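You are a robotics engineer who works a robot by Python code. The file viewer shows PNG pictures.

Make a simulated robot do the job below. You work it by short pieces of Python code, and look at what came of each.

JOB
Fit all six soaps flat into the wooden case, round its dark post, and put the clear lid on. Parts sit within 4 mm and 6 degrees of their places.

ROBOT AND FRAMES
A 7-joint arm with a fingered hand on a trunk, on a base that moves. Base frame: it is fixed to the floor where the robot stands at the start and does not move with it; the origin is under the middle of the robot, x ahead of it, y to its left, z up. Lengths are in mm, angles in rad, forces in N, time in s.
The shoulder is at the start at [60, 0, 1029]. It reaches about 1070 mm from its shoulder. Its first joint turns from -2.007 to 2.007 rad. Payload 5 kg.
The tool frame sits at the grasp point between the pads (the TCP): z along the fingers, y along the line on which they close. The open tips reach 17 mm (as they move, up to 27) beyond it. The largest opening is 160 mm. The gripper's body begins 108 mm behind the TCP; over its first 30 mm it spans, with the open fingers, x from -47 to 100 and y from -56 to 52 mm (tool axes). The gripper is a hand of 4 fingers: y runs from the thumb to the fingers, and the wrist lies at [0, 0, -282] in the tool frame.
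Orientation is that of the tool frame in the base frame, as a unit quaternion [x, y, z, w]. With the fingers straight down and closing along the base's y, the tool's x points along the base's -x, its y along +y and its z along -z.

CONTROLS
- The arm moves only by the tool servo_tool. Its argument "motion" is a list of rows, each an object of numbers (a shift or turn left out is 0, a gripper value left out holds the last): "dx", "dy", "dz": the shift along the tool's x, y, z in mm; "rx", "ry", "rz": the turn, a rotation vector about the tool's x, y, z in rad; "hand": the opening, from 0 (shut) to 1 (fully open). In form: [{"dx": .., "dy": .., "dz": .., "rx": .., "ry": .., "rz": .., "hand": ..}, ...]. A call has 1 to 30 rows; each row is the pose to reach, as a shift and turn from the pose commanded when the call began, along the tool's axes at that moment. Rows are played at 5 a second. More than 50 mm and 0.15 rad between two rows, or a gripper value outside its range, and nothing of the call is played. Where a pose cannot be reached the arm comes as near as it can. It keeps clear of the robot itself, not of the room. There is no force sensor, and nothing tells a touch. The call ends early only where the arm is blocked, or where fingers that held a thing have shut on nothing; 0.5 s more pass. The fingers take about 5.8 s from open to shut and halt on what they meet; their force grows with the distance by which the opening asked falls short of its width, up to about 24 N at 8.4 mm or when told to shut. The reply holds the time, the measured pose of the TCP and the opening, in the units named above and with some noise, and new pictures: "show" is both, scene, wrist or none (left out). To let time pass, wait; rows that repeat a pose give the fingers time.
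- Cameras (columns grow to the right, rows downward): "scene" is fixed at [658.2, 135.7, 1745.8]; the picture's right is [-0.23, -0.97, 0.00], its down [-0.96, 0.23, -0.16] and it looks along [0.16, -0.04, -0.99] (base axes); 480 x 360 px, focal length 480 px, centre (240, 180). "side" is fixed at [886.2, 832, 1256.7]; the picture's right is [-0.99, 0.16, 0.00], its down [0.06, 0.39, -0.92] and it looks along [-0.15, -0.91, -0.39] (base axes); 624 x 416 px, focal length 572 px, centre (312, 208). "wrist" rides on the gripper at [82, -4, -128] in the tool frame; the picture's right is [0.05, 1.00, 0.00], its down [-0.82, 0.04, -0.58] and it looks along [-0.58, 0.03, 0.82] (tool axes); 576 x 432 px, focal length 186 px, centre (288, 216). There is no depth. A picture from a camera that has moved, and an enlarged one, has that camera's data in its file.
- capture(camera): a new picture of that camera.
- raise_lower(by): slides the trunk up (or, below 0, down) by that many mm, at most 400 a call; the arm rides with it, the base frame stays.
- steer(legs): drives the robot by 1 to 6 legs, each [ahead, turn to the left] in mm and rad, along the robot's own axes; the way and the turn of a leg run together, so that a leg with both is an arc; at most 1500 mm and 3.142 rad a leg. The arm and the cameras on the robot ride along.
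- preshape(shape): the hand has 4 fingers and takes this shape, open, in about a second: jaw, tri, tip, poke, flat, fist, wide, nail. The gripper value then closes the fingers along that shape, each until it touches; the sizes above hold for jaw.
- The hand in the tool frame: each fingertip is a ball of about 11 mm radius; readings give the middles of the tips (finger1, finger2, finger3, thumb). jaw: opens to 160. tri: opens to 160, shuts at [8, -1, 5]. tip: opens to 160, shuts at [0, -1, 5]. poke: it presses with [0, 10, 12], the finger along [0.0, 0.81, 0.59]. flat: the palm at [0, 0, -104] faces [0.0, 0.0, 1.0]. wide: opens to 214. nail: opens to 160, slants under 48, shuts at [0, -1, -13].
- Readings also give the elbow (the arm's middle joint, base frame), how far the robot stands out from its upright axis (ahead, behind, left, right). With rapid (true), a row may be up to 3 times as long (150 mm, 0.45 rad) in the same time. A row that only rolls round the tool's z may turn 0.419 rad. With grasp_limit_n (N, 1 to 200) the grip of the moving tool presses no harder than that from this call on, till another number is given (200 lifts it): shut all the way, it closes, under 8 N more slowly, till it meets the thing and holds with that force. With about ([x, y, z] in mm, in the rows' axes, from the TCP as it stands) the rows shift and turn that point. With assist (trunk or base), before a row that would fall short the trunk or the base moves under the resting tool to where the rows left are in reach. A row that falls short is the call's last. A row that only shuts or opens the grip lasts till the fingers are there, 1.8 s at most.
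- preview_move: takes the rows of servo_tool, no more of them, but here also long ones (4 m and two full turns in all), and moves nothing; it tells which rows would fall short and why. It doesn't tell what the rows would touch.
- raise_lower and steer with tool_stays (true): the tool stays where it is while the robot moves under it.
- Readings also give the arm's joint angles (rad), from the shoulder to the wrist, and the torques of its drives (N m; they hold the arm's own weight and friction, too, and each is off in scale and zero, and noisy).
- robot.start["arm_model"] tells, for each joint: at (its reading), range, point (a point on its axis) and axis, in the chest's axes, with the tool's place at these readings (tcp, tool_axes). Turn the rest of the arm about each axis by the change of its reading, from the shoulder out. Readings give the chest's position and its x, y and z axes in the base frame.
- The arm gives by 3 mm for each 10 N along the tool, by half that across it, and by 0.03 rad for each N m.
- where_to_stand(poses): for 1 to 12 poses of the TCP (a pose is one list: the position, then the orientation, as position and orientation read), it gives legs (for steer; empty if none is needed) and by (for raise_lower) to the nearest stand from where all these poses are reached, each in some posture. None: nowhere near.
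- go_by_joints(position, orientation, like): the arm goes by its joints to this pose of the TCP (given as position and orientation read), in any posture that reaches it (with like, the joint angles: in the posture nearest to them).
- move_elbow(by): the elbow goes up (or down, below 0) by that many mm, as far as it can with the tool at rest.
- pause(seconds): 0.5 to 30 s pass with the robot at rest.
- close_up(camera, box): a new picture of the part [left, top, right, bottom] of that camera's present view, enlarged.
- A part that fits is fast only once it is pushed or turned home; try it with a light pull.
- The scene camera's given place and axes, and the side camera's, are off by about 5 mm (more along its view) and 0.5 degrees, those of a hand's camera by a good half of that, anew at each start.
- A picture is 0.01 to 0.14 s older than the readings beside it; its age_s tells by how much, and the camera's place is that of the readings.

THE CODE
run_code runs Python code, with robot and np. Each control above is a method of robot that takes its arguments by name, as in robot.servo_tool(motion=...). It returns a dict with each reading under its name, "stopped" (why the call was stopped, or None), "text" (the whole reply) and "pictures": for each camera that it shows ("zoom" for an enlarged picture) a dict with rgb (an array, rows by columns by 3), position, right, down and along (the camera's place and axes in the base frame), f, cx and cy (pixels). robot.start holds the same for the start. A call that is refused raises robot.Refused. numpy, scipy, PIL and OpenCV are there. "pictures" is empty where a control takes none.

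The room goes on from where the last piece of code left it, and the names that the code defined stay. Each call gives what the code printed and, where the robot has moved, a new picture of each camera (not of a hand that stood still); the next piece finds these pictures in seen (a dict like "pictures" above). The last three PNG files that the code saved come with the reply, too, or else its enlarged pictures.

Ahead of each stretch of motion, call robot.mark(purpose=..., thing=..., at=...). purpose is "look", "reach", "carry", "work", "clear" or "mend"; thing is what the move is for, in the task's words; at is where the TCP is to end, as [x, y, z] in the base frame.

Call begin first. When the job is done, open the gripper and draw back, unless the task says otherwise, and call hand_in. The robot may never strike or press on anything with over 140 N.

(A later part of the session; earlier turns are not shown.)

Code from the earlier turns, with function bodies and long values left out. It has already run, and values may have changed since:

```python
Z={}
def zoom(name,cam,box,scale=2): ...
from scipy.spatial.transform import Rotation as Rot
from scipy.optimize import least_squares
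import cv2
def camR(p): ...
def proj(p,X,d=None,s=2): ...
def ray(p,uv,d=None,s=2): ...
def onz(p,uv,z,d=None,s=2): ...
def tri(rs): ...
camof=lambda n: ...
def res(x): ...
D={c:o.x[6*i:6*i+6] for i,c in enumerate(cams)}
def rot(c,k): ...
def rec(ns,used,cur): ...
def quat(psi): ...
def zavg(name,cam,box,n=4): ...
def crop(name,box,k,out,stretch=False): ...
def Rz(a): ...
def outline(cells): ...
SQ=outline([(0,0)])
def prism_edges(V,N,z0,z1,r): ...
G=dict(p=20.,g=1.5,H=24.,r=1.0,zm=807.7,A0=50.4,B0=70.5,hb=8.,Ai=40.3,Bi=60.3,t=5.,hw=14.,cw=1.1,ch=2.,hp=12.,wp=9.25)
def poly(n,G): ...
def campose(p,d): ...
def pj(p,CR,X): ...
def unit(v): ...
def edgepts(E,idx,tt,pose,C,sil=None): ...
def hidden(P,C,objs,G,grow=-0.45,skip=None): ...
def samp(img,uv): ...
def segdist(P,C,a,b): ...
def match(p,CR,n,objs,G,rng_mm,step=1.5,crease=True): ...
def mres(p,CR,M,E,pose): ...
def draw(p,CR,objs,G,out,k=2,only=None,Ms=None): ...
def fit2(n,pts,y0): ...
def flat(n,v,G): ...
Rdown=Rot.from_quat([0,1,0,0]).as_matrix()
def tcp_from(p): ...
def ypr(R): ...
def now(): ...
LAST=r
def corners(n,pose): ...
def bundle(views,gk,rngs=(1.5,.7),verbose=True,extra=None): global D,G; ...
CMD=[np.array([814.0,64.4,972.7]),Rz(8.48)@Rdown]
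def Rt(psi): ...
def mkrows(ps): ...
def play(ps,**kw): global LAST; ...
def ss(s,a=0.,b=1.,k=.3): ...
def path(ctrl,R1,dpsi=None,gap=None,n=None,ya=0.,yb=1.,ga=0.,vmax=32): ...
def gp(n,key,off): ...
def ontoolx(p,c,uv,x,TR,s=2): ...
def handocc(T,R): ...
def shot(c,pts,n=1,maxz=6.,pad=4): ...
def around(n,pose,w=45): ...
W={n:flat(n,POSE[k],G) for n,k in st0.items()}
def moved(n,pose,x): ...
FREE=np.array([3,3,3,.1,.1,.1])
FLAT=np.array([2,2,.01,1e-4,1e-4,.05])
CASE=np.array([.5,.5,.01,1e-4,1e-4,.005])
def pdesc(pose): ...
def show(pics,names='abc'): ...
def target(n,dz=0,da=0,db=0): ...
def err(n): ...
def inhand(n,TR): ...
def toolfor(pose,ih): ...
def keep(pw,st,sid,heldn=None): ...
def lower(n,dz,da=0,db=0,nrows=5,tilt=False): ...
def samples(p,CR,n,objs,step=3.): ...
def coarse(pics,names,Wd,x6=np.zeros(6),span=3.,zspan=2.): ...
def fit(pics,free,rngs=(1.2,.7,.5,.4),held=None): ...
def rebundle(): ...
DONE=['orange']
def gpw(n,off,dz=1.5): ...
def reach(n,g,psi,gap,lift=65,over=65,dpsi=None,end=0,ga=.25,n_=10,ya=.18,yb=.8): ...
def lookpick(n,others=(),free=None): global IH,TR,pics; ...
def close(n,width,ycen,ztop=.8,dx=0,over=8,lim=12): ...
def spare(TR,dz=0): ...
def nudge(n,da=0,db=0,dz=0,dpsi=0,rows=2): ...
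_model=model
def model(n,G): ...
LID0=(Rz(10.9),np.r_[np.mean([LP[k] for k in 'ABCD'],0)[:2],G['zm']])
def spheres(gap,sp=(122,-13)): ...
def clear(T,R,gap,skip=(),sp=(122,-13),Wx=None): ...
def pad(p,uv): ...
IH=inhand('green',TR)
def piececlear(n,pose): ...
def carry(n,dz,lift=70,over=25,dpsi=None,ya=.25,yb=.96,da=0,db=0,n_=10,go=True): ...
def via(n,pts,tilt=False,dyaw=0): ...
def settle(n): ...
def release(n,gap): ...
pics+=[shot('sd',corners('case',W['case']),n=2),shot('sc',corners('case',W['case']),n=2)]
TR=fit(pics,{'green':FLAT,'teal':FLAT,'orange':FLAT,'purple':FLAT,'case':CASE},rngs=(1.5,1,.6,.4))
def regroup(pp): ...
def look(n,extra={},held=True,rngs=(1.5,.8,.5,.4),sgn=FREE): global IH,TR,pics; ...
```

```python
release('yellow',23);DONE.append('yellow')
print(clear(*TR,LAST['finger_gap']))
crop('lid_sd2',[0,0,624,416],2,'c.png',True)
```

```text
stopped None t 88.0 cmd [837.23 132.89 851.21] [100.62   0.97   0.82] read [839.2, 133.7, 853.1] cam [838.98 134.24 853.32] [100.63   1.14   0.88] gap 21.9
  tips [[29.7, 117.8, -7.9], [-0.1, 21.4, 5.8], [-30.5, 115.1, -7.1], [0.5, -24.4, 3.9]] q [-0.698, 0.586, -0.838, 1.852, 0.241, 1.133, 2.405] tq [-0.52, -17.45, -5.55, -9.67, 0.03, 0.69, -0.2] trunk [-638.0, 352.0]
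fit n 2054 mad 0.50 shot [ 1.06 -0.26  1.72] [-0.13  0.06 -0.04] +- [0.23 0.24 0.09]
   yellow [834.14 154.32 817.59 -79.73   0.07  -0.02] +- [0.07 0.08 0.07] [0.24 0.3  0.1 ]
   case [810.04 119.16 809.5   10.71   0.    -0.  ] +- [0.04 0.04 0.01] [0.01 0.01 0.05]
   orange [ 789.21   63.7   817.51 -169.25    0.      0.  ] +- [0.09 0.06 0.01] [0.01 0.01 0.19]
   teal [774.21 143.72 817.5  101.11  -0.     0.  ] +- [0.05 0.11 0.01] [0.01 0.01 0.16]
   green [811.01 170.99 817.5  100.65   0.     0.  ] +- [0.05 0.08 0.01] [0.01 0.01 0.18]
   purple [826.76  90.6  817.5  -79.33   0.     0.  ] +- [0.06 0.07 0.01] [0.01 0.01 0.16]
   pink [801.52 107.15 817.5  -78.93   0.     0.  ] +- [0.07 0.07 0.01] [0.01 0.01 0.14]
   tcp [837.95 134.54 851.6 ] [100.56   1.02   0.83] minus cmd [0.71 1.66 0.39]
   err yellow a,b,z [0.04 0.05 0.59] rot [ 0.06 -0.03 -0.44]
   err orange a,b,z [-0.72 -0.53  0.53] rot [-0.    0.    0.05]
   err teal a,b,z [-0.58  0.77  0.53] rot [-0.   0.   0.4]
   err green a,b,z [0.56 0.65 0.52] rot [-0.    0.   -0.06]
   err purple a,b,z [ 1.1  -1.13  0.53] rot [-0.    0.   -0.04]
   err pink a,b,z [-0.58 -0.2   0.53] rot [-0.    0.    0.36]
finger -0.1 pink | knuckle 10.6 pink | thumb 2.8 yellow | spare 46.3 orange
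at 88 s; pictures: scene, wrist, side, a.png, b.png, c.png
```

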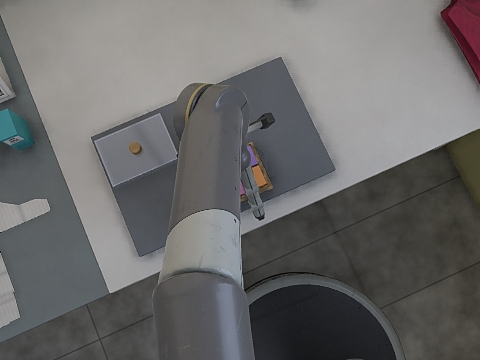

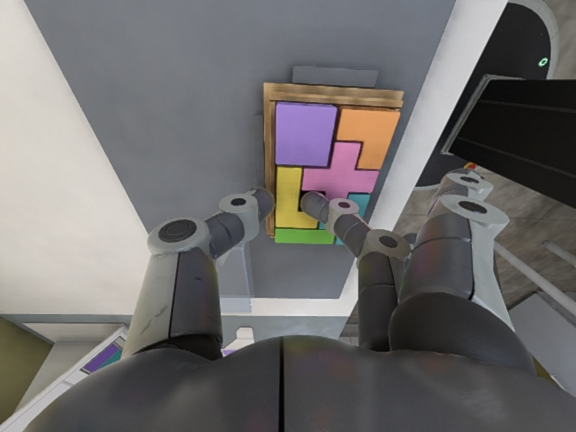

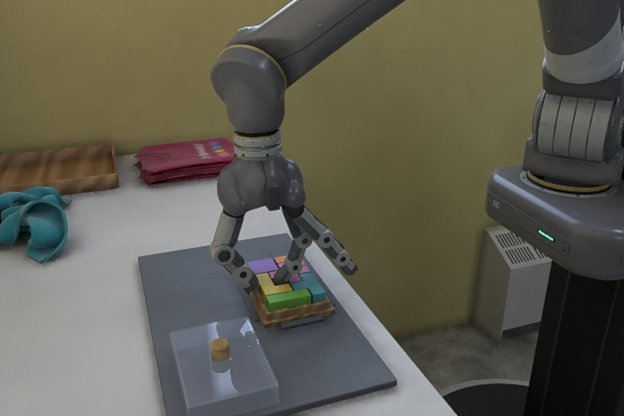

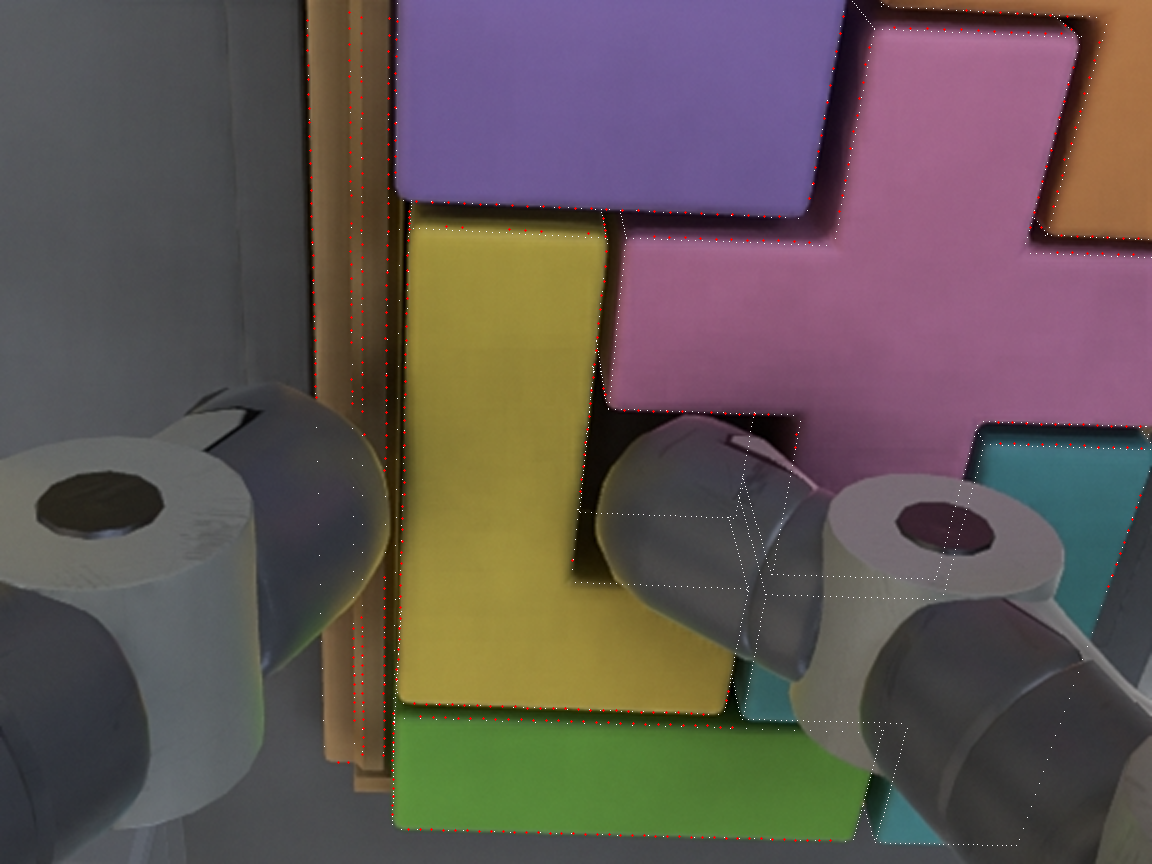

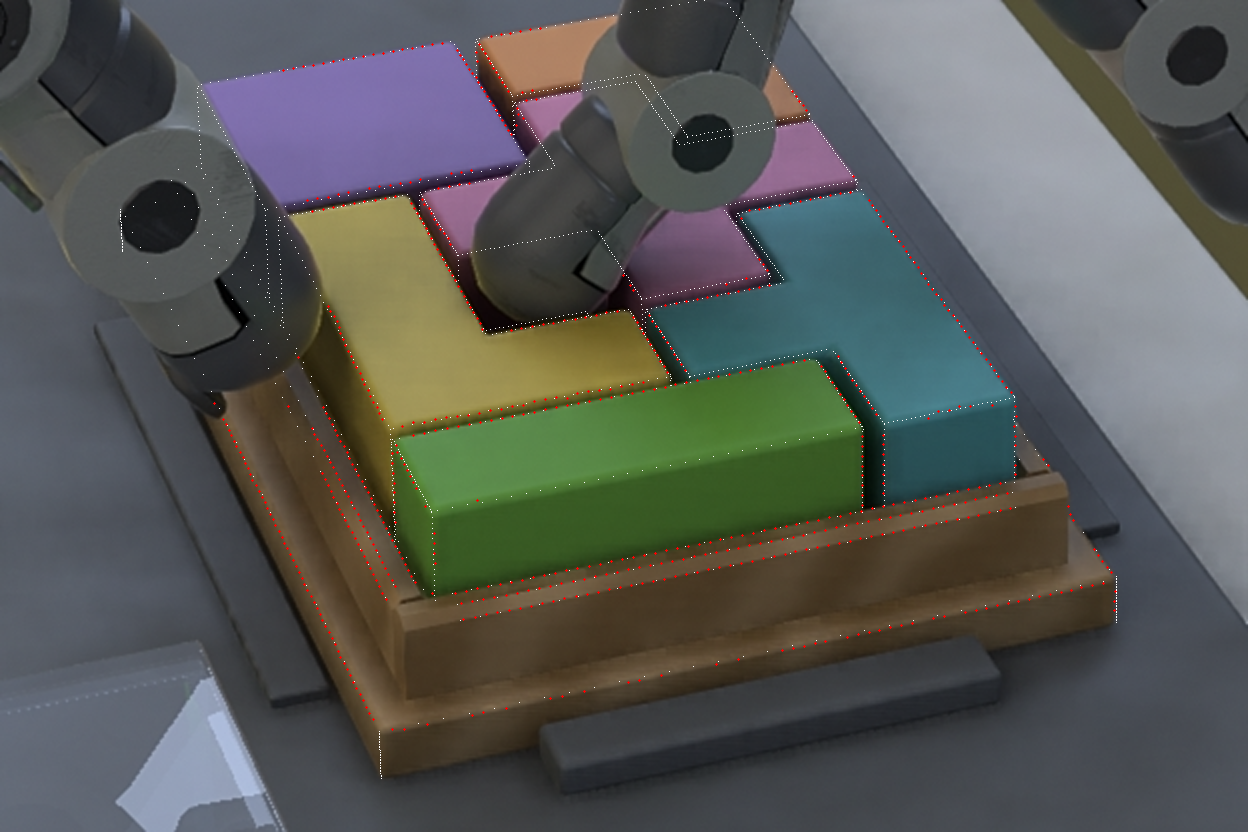

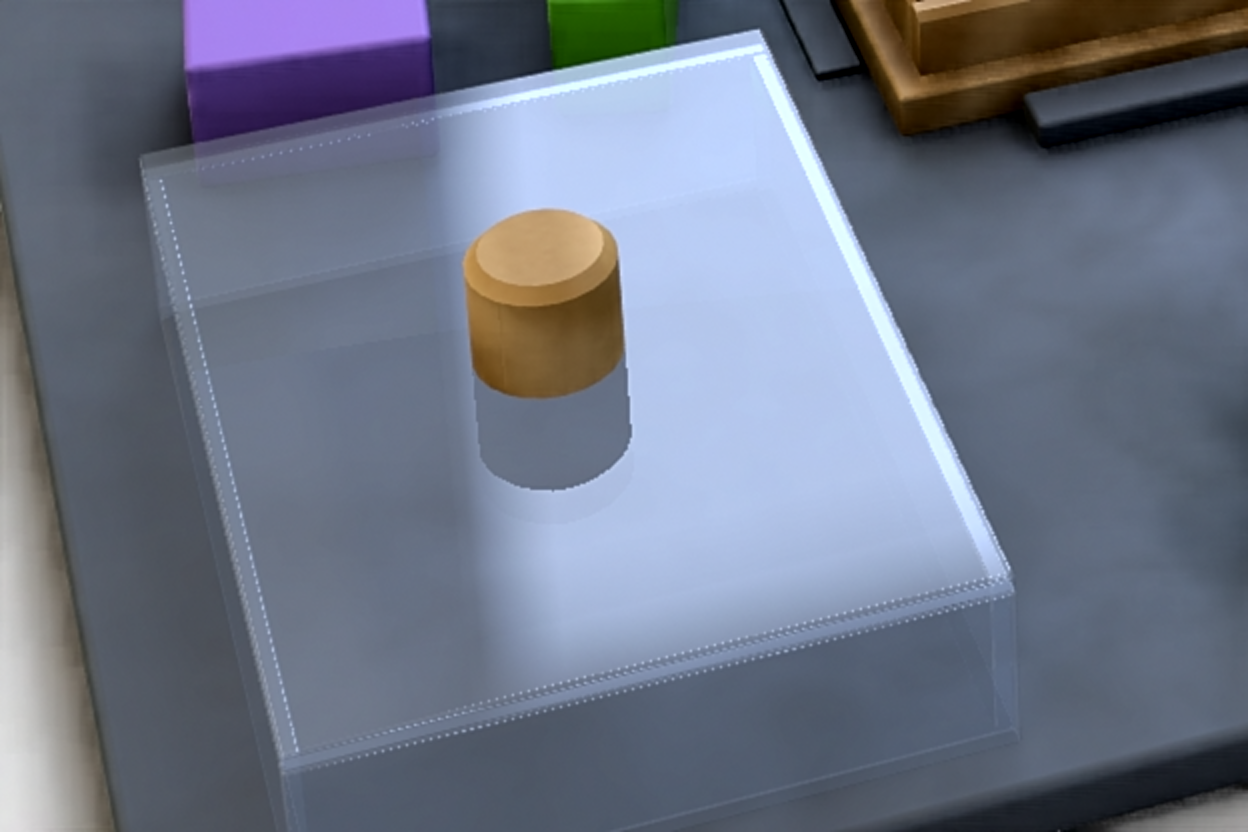

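```python
settle('yellow')
LID=dict(A=49.4,B=69.4,h=28.,r=.8,kr=11.,kr1=9.,kh=18.5,kc=2.)
def model(n,G):
    if n!='lid': return _model(n,G)
    L=LID;V,N=SQ;E=[e for e in prism_edges(V*2*[L['A'],L['B']],N,0,L['h'],L['r'])]
    for e in E:
        if e[2]<1: e[12]=.2
    up=np.array([0,0,1.])
    for a in np.radians(np.arange(0,360,10)):
        m=np.array([np.cos(a),np.sin(a),0]);t=np.array([-m[1],m[0],0])*2.;c=unit(m*L['kc']+up*(L['kr']-L['kr1']))
        for rad,z,n1,n2 in[(L['kr1'],L['h']+L['kh'],c,up),(L['kr'],L['h']+L['kh']-L['kc'],m,c),(L['kr'],L['h'],m,-up)]:
            P=m*rad+up*z;E.append(np.r_[P-t,P+t,n1,n2,0])
    return np.array(E),np.array([[-L['A'],-L['B'],0,L['A'],L['B'],L['h']],[-7.5,-7.5,0,7.5,7.5,L['h']+L['kh']-2]])
import inspect
_match=match
def match(p,CR,n,objs,G,rng_mm,step=1.5,crease=True):
    if n!='lid': return _match(p,CR,n,objs,G,rng_mm,step,crease)
    cv=cv2.cvtColor
    try:
        cv2.cvtColor=lambda a,c:np.broadcast_to(np.array([34.,1,1]),a.shape)
        return _match(p,CR,n,objs,G,rng_mm,2.5,crease)
    finally: cv2.cvtColor=cv
W['lid']=LID0
lp=[dict(Z['lid_sc2'],c='sc'),dict(Z['lid_sd2'],c='sd')]
lk=list(LID);x=np.r_[LID0[1][:2],10.9,[LID[k] for k in lk]];x0=x.copy()
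for rg in(1.2,.8,.5,.4):
    LID.update(zip(lk,x[3:]));o={'lid':flat('lid',x[:3],G)};Ms=[match(p,campose(p,D[p['c']]),'lid',o,G,rg) for p in lp]
    def f(x):
        LID.update(zip(lk,x[3:]));E=model('lid',G)[0];return np.r_[np.concatenate([mres(p,campose(p,D[p['c']]),M,E,flat('lid',x[:3],G)) for p,M in zip(lp,Ms)]),(x[6]-.8)/.1]
    x=least_squares(f,x,loss='cauchy',f_scale=1.5).x
LID.update(zip(lk,x[3:]));W['lid']=flat('lid',x[:3],G);print(x[:3],LID)
for p,M,k in zip(lp,Ms,'ab'): draw(p,campose(p,D[p['c']]),{'lid':W['lid']},G,k+'.png',Ms=[M])
p=shot('sd',[W['lid'][1]+W['lid'][0]@np.array(v,float) for v in[(-52,72,-2),(-30,66,30)]],n=8,maxz=12);Z['lc']=p;crop('lc',[0,0,624,416],2,'c.png',True);print(2*p['f']/((W['lid'][1]+W['lid'][0]@[-49,69,14]-p['position'])@p['along']))
```

```text
[904.26 282.66  10.96] {'A': np.float64(49.1270921054511), 'B': np.float64(69.11125119421384), 'h': np.float64(28.74909624178152), 'r': np.float64(0.23129818909149663), 'kr': np.float64(10.965426023387817), 'kr1': np.float64(8.977515727160643), 'kh': np.float64(18.06690316965362), 'kc': np.float64(2.0469805361080216)}
21.232456447212893
at 88 s; pictures: a.png, b.png, c.png
```

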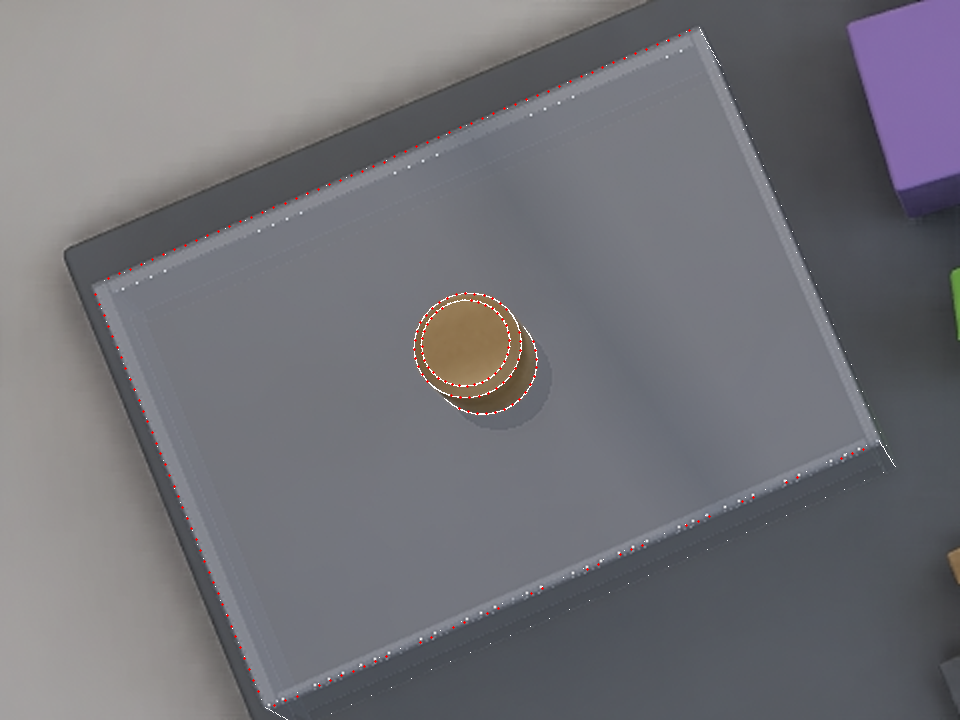

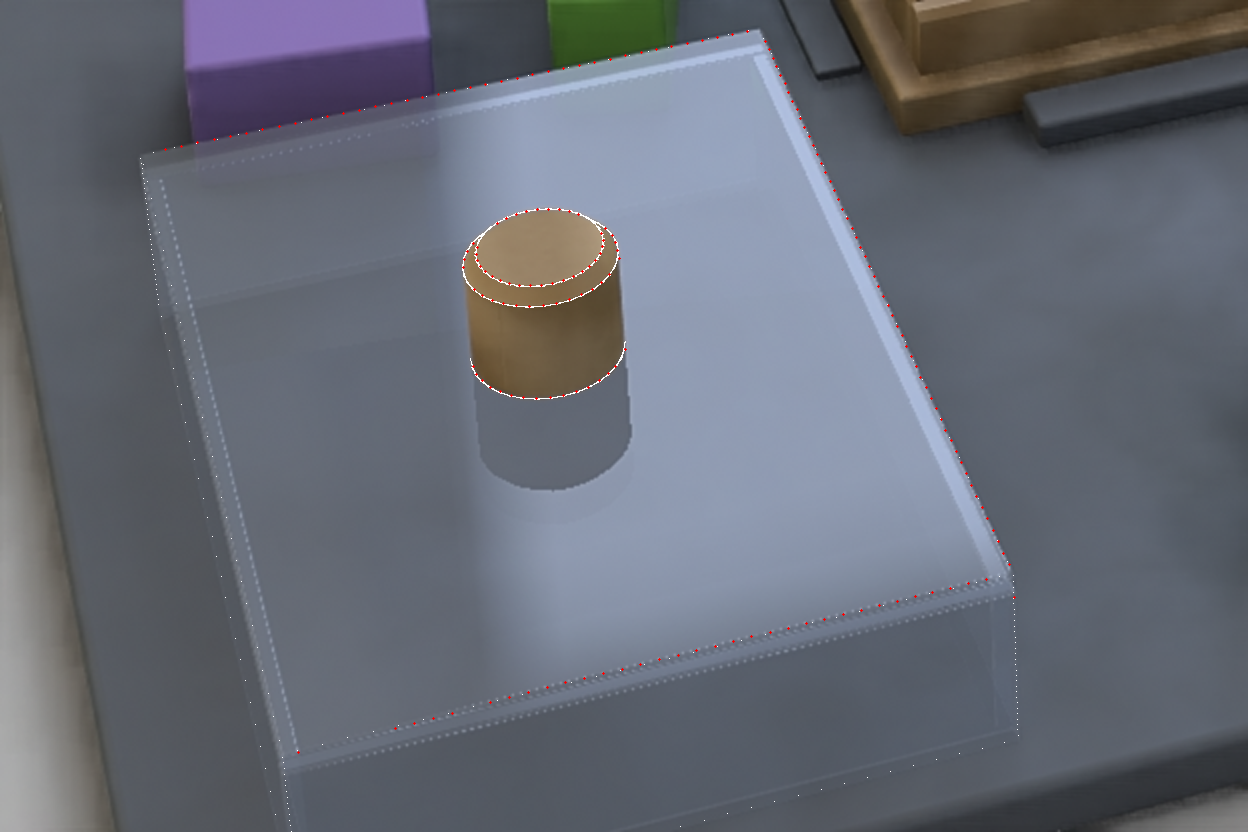

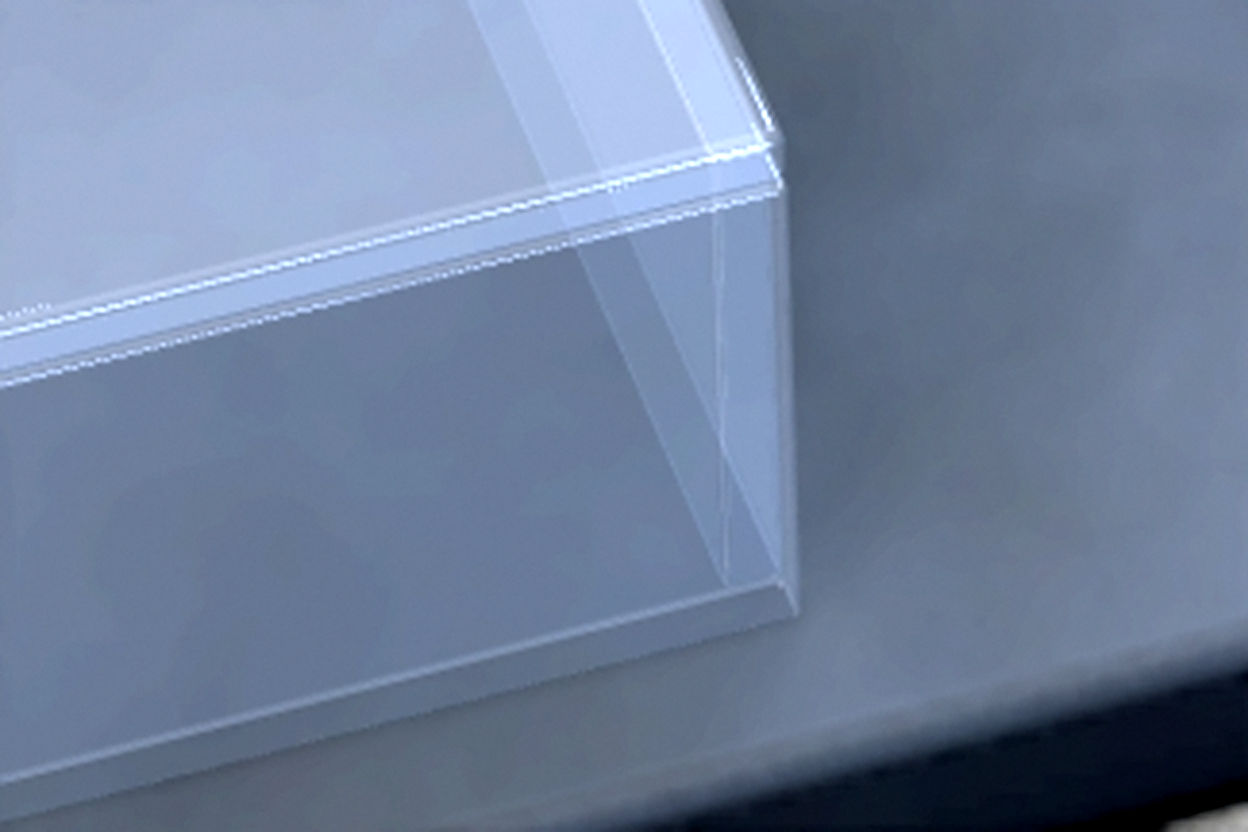

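```python
LID.update(A=49.2,B=69.2,r=.4)
LID0=W['lid']
_target=target
def target(n,dz=0,da=0,db=0):
    if n!='lid': return _target(n,dz,da,db)
    Rc,Tc=W['case'];return Rc,Tc+Rc@np.array([da,db,8.+dz])
OFF=np.array([.3,1.5,0.])
g=W['lid'][1]+[0,0,LID['h']-2];psi=pdesc(W['lid'])[3]+90
T0=CMD[0];e=g-OFF
ps=path([T0+[0,0,22],T0+[0,0,52],e+[0,0,70],e+[0,0,30],e],Rt(psi),gap=114,ga=.17,n=28,ya=.2,yb=.8)
print(robot.preview_move(motion=mkrows(ps))['text'])
gg=22
for i,(T,R,q) in enumerate(ps):
    if q: gg=min(112,gg+5.5)
    if i%2==0 or i>19: print(i,T,gg,clear(T+OFF,R,gg))
```

```text
every row is in reach
fingertips at the last pose, as now bent (base frame): [[793.0, 229.0, 845.0], [883.0, 277.0, 830.0], [784.0, 289.0, 843.0], [928.0, 286.0, 832.0]]
0 [837.23 132.89 851.91] 22 finger -0.5 pink | knuckle 10.9 pink | thumb 2.6 yellow | spare 46.8 orange
2 [837.23 132.89 857.38] 22 finger 3.5 pink | knuckle 16.4 pink | thumb 5.7 yellow | spare 49.3 orange
4 [837.23 132.89 867.64] 27.5 finger 8.3 yellow | knuckle 27.5 pink | thumb 15.3 yellow | spare 55.1 orange
6 [837.23 132.89 880.28] 38.5 finger 19.1 pink | knuckle 41.6 pink | thumb 28.8 yellow | spare 63.5 orange
8 [837.61 133.74 891.27] 49.5 finger 30.2 pink | knuckle 54.0 pink | thumb 41.3 yellow | spare 71.3 orange
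10 [844.42 148.87 899.24] 60.5 finger 38.3 pink | knuckle 63.1 pink | thumb 56.4 yellow | spare 72.5 pink
12 [859.74 182.91 903.76] 71.5 finger 42.9 green | knuckle 68.5 green | thumb 49.2 lid | spare 68.3 teal
14 [881.45 231.14 904.59] 82.5 finger 54.6 green | knuckle 73.6 green | thumb 48.6 lid | spare 66.6 teal
16 [896.77 265.18 900.18] 93.5 finger 46.9 lid | knuckle 74.8 lid | thumb 45.2 lid | spare 71.2 green
18 [903.58 280.31 890.29] 104.5 finger 36.1 lid | knuckle 64.1 lid | thumb 38.0 lid | spare 70.4 green
20 [903.96 281.16 875.63] 112 finger 26.0 lid | knuckle 52.4 lid | thumb 26.2 lid | spare 60.2 green
21 [903.96 281.16 867.27] 112 finger 18.8 lid | knuckle 45.4 lid | thumb 19.2 lid | spare 54.8 green
22 [903.96 281.16 858.58] 112 finger 12.3 lid | knuckle 38.7 lid | thumb 12.8 lid | spare 50.0 green
23 [903.96 281.16 850.91] 112 finger 8.2 lid | knuckle 33.6 lid | thumb 8.5 lid | spare 46.6 green
24 [903.96 281.16 844.65] 112 finger 6.8 lid | knuckle 30.2 lid | thumb 6.8 lid | spare 44.4 green
25 [903.96 281.16 840.04] 112 finger 6.8 lid | knuckle 28.4 lid | thumb 6.6 lid | spare 42.8 case
26 [903.96 281.16 837.2 ] 112 finger 6.8 lid | knuckle 27.5 lid | thumb 6.6 lid | spare 41.5 case
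27 [903.96 281.16 836.25] 112 finger 6.8 lid | knuckle 27.3 lid | thumb 6.6 lid | spare 41.1 case
at 88 s; pictures: scene, wrist, side
```

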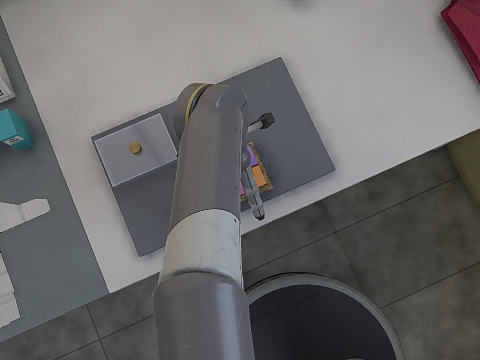

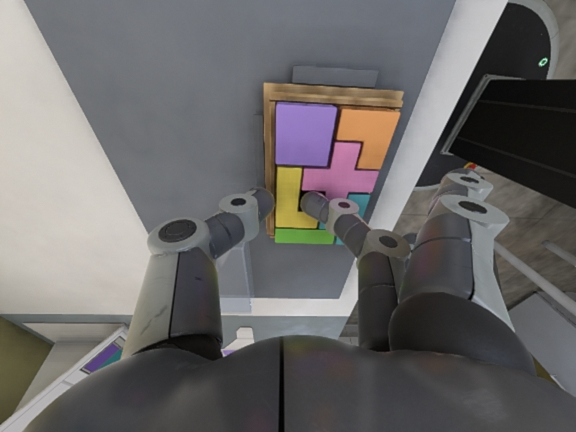

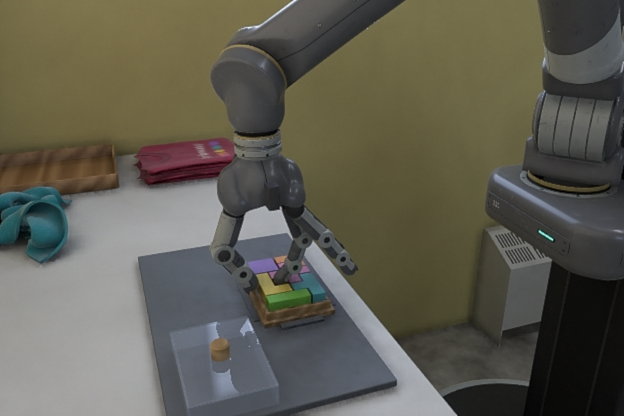

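```python
robot.mark(purpose='reach',thing='clear lid',at=[float(a) for a in e])
play(ps)
def looklid(free=None,held=False):
    global pics,TR,IH
    if held:
        T,R=now();W['lid']=(R@IH[0],T+R@IH[1])
    cn=corners('lid',W['lid']);R_,T_=W['lid']
    pics=[shot('wr',cn,n=3),shot('sd',cn,n=5),shot('wr',corners('case',W['case']),n=2),shot('sc',np.vstack([cn]),n=2),
          shot('wr',np.array([T_+R_@np.array(v,float) for v in[(-52,-72,-10),(52,-72,-10),(52,-60,30),(-52,-60,30),(0,10,47)]]),n=3)]
    TR=fit(pics,free or {},held='lid' if free else None,rngs=(1.2,.8,.5,.4));I=inhand('lid',TR)
    print('   in hand',I[1],np.degrees(Rot.from_matrix(Rdown@I[0]).as_euler('xyz')));IH=I;show([pics[0],pics[1],pics[4]])
looklid()
```

```text
stopped None t 93.8 cmd [903.96 281.16 836.25] [100.96  -0.    -0.  ] read [904.7, 280.8, 836.9] cam [903.97 282.22 835.88] [100.99  -0.04  -0.2 ] gap 113.5
  tips [[30.4, 124.3, -15.1], [0.1, 66.9, 7.6], [-29.9, 125.1, -15.8], [0.3, -69.7, 4.1]] q [-0.763, 0.833, -0.773, 1.464, 0.257, 1.293, 2.604] tq [-0.26, -23.99, -6.7, -9.69, 0.18, 0.64, -0.16] trunk [-638.0, 352.0]
fit n 1386 mad 0.94 shot [-1.38  1.62  0.59] [-0.04 -0.2  -0.06] +- [0.13 0.13 0.06]
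   tcp [904.4  283.97 836.28] [101.06  -0.12  -0.01] minus cmd [0.44 2.81 0.03]
   in hand [ 1.2   0.38 26.78] [  0.12  -0.01 -90.09]
at 94 s; pictures: scene, wrist, side, a.png, b.png, c.png
```

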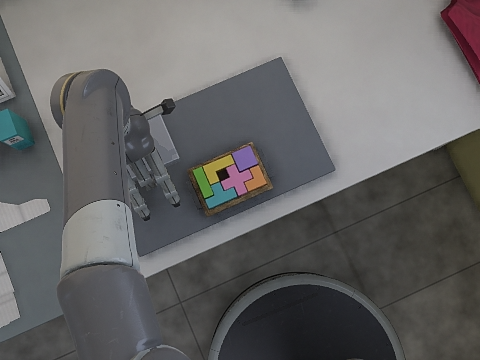

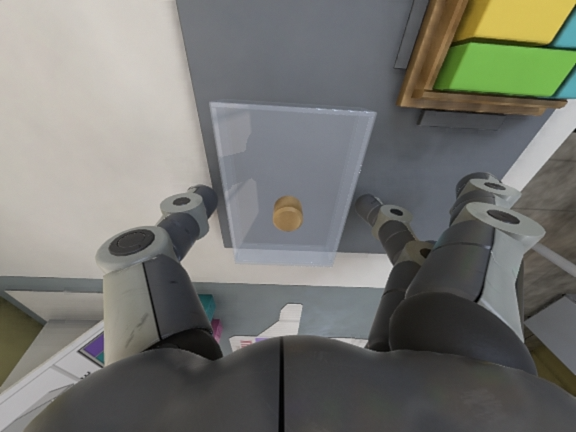

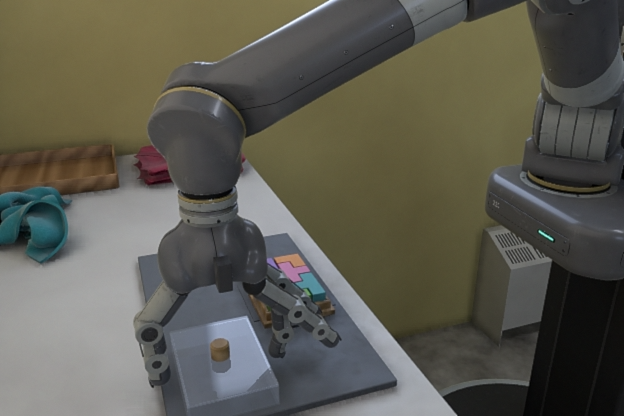

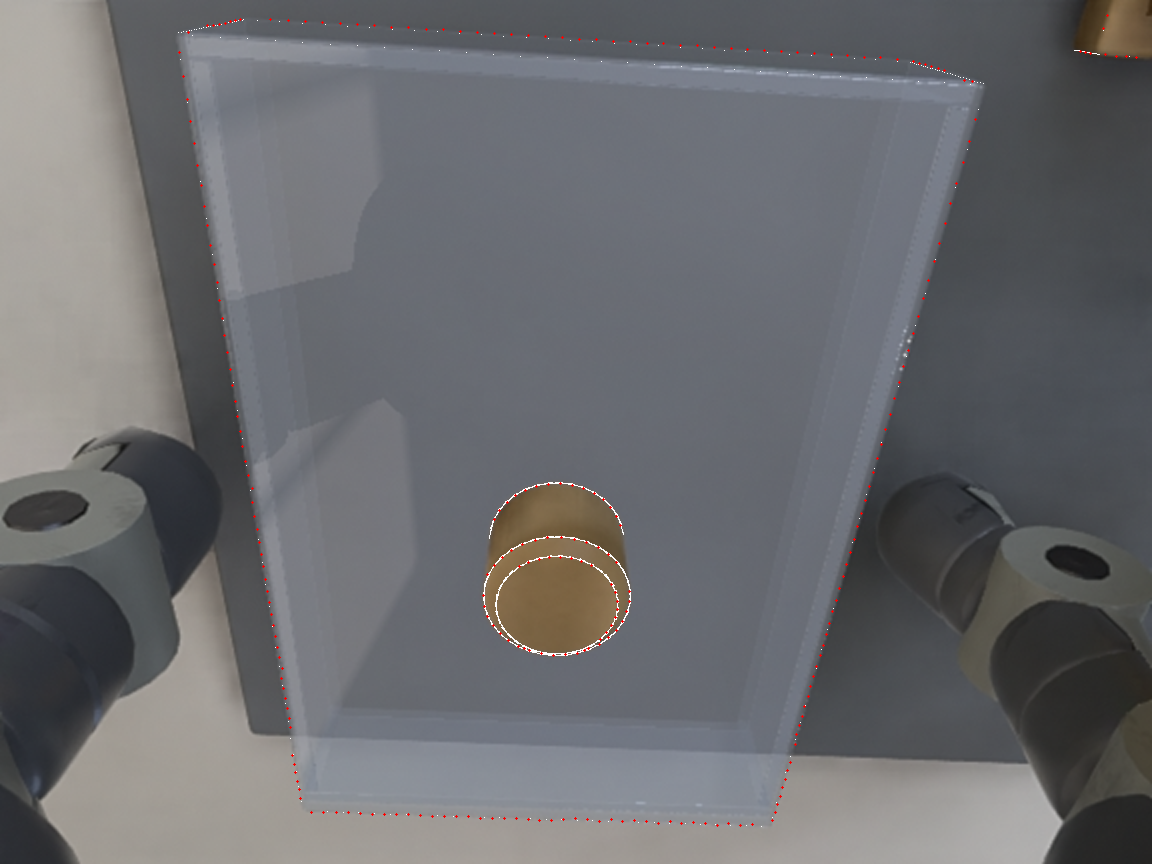

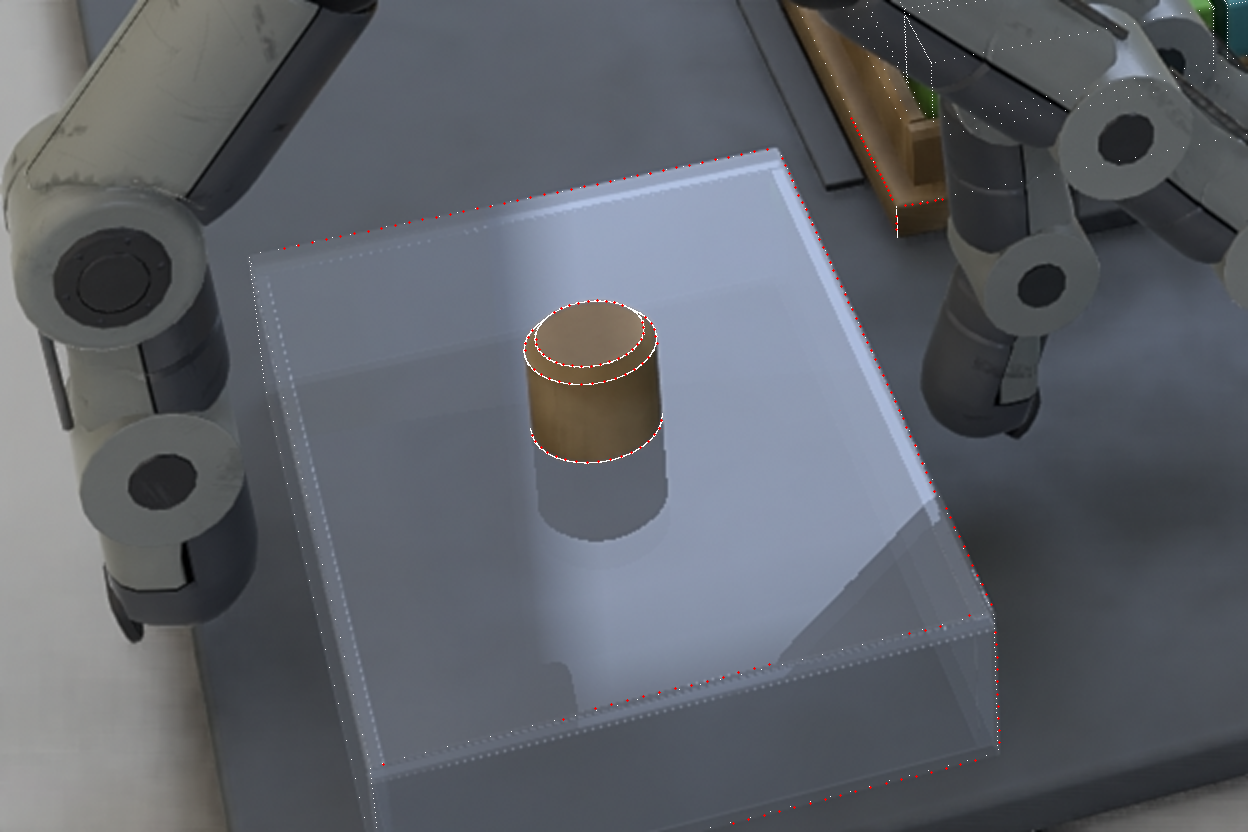

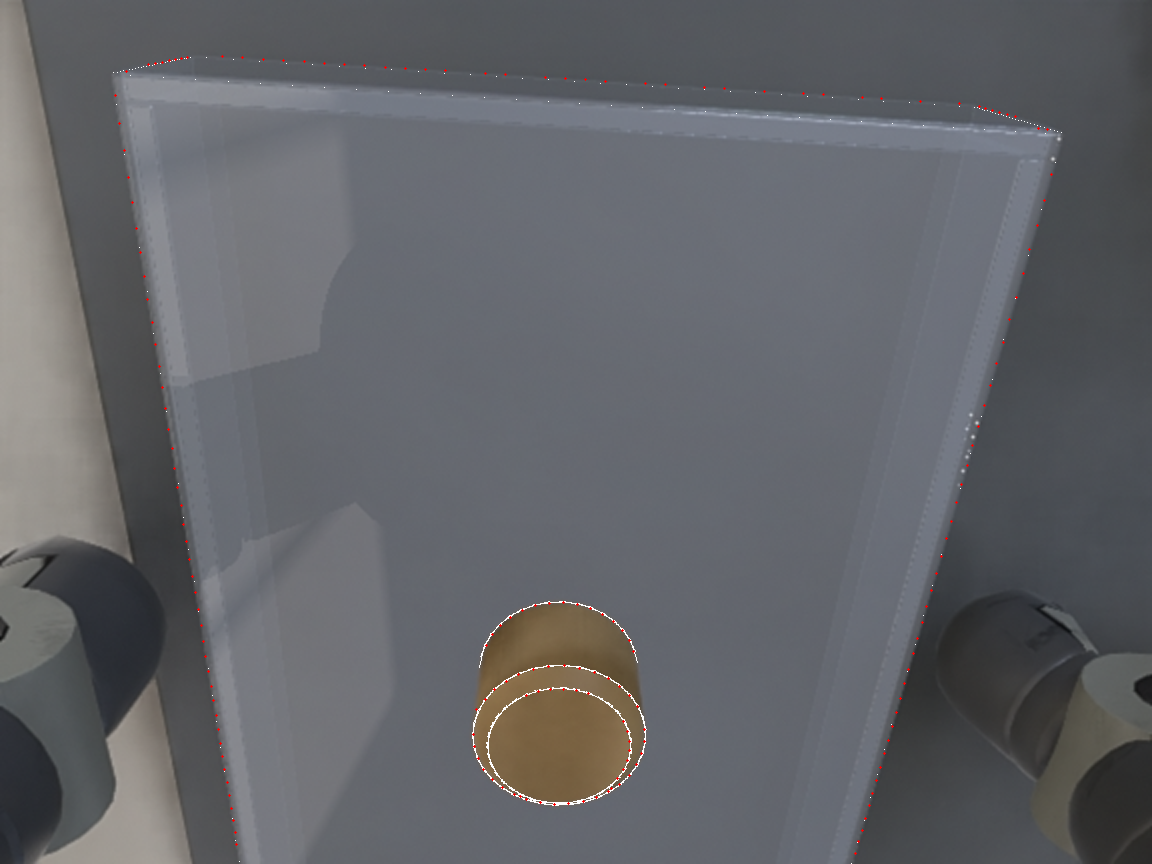

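```python
pc=shot('sc',corners('case',W['case']),n=3)
fit([pc],{'case':CASE,**{m:FLAT for m in DONE}},rngs=(.8,.5,.4))
for m in DONE: err(m)
play([(CMD[0],CMD[1],88)],grasp_limit_n=16)
looklid({'lid':FREE})
assert 92<LAST['finger_gap']<98.5 and np.abs(pdesc(W['lid'])[4:]).max()<3
OFF=np.array([.3,1.2,0.3])
ps=carry('lid',18,lift=72,over=45,ya=.25,yb=.8,n_=20)
```

```text
fit n 1259 mad 0.39 shot [0. 0. 0.] [0. 0. 0.] +- [0.91 0.91 0.91]
   case [810.01 119.2  809.5   10.71   0.    -0.  ] +- [0.03 0.03 0.01] [0.01 0.01 0.04]
   orange [ 789.02   63.84  817.51 -169.14    0.      0.  ] +- [0.09 0.08 0.01] [0.01 0.01 0.36]
   teal [773.94 143.89 817.5  101.01  -0.     0.  ] +- [0.08 0.06 0.01] [0.01 0.01 0.23]
   green [810.96 171.07 817.5  100.43   0.     0.  ] +- [0.13 0.06 0.01] [0.01 0.01 0.17]
   purple [826.66  90.72 817.5  -79.57   0.     0.  ] +- [0.09 0.08 0.01] [0.01 0.01 0.33]
   pink [801.31 107.3  817.5  -78.86   0.     0.  ] +- [0.08 0.07 0.01] [0.01 0.01 0.17]
   yellow [834.11 154.38 817.5  -79.9    0.    -0.  ] +- [0.08 0.08 0.01] [0.01 0.01 0.2 ]
   err orange a,b,z [-0.87 -0.38  0.53] rot [-0.    0.    0.15]
   err teal a,b,z [-0.8   0.94  0.53] rot [-0.   0.   0.3]
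   err green a,b,z [0.55 0.7  0.53] rot [-0.    0.   -0.28]
   err purple a,b,z [ 0.99 -1.07  0.53] rot [-0.    0.   -0.28]
   err pink a,b,z [-0.75 -0.06  0.53] rot [-0.    0.    0.43]
   err yellow a,b,z [0.   0.08 0.52] rot [-0.    0.   -0.61]
stopped None t 95.1 cmd [903.96 281.16 836.25] [100.96  -0.    -0.  ] read [904.8, 281.3, 836.7] cam [903.99 282.73 835.68] [101.01  -0.03  -0.22] gap 92.0
  tips [[29.7, 109.8, -4.2], [0.1, 56.7, 7.3], [-30.5, 109.8, -2.7], [0.0, -59.5, 4.2]] q [-0.763, 0.833, -0.773, 1.464, 0.257, 1.292, 2.604] tq [0.05, -24.12, -7.04, -10.39, -0.18, 0.72, -0.17] trunk [-638.0, 352.0]
fit n 1333 mad 0.87 shot [-1.    0.85  0.92] [ 0.   -0.11 -0.15] +- [0.17 0.22 0.07]
   lid [905.57 282.53 809.17  10.97  -0.03   0.07] +- [0.05 0.1  0.09] [0.05 0.08 0.05]
   tcp [904.36 284.09 835.43] [100.95  -0.07  -0.05] minus cmd [ 0.4   2.93 -0.82]
   in hand [ 1.72 -0.87 26.26] [  0.06   0.1  -89.98]
Traceback (most recent call last):
  File "code59", line 6, in <module>
    assert 92<LAST['finger_gap']<98.5 and np.abs(pdesc(W['lid'])[4:]).max()<3
           ^^^^^^^^^^^^^^^^^^^^^^^^^^^^^^^^^^^^^^^^^^^^^^^^^^^^^^^^^^^^^^^^^^
AssertionError
at 95 s; pictures: scene, wrist, side, a.png, b.png, c.png
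```

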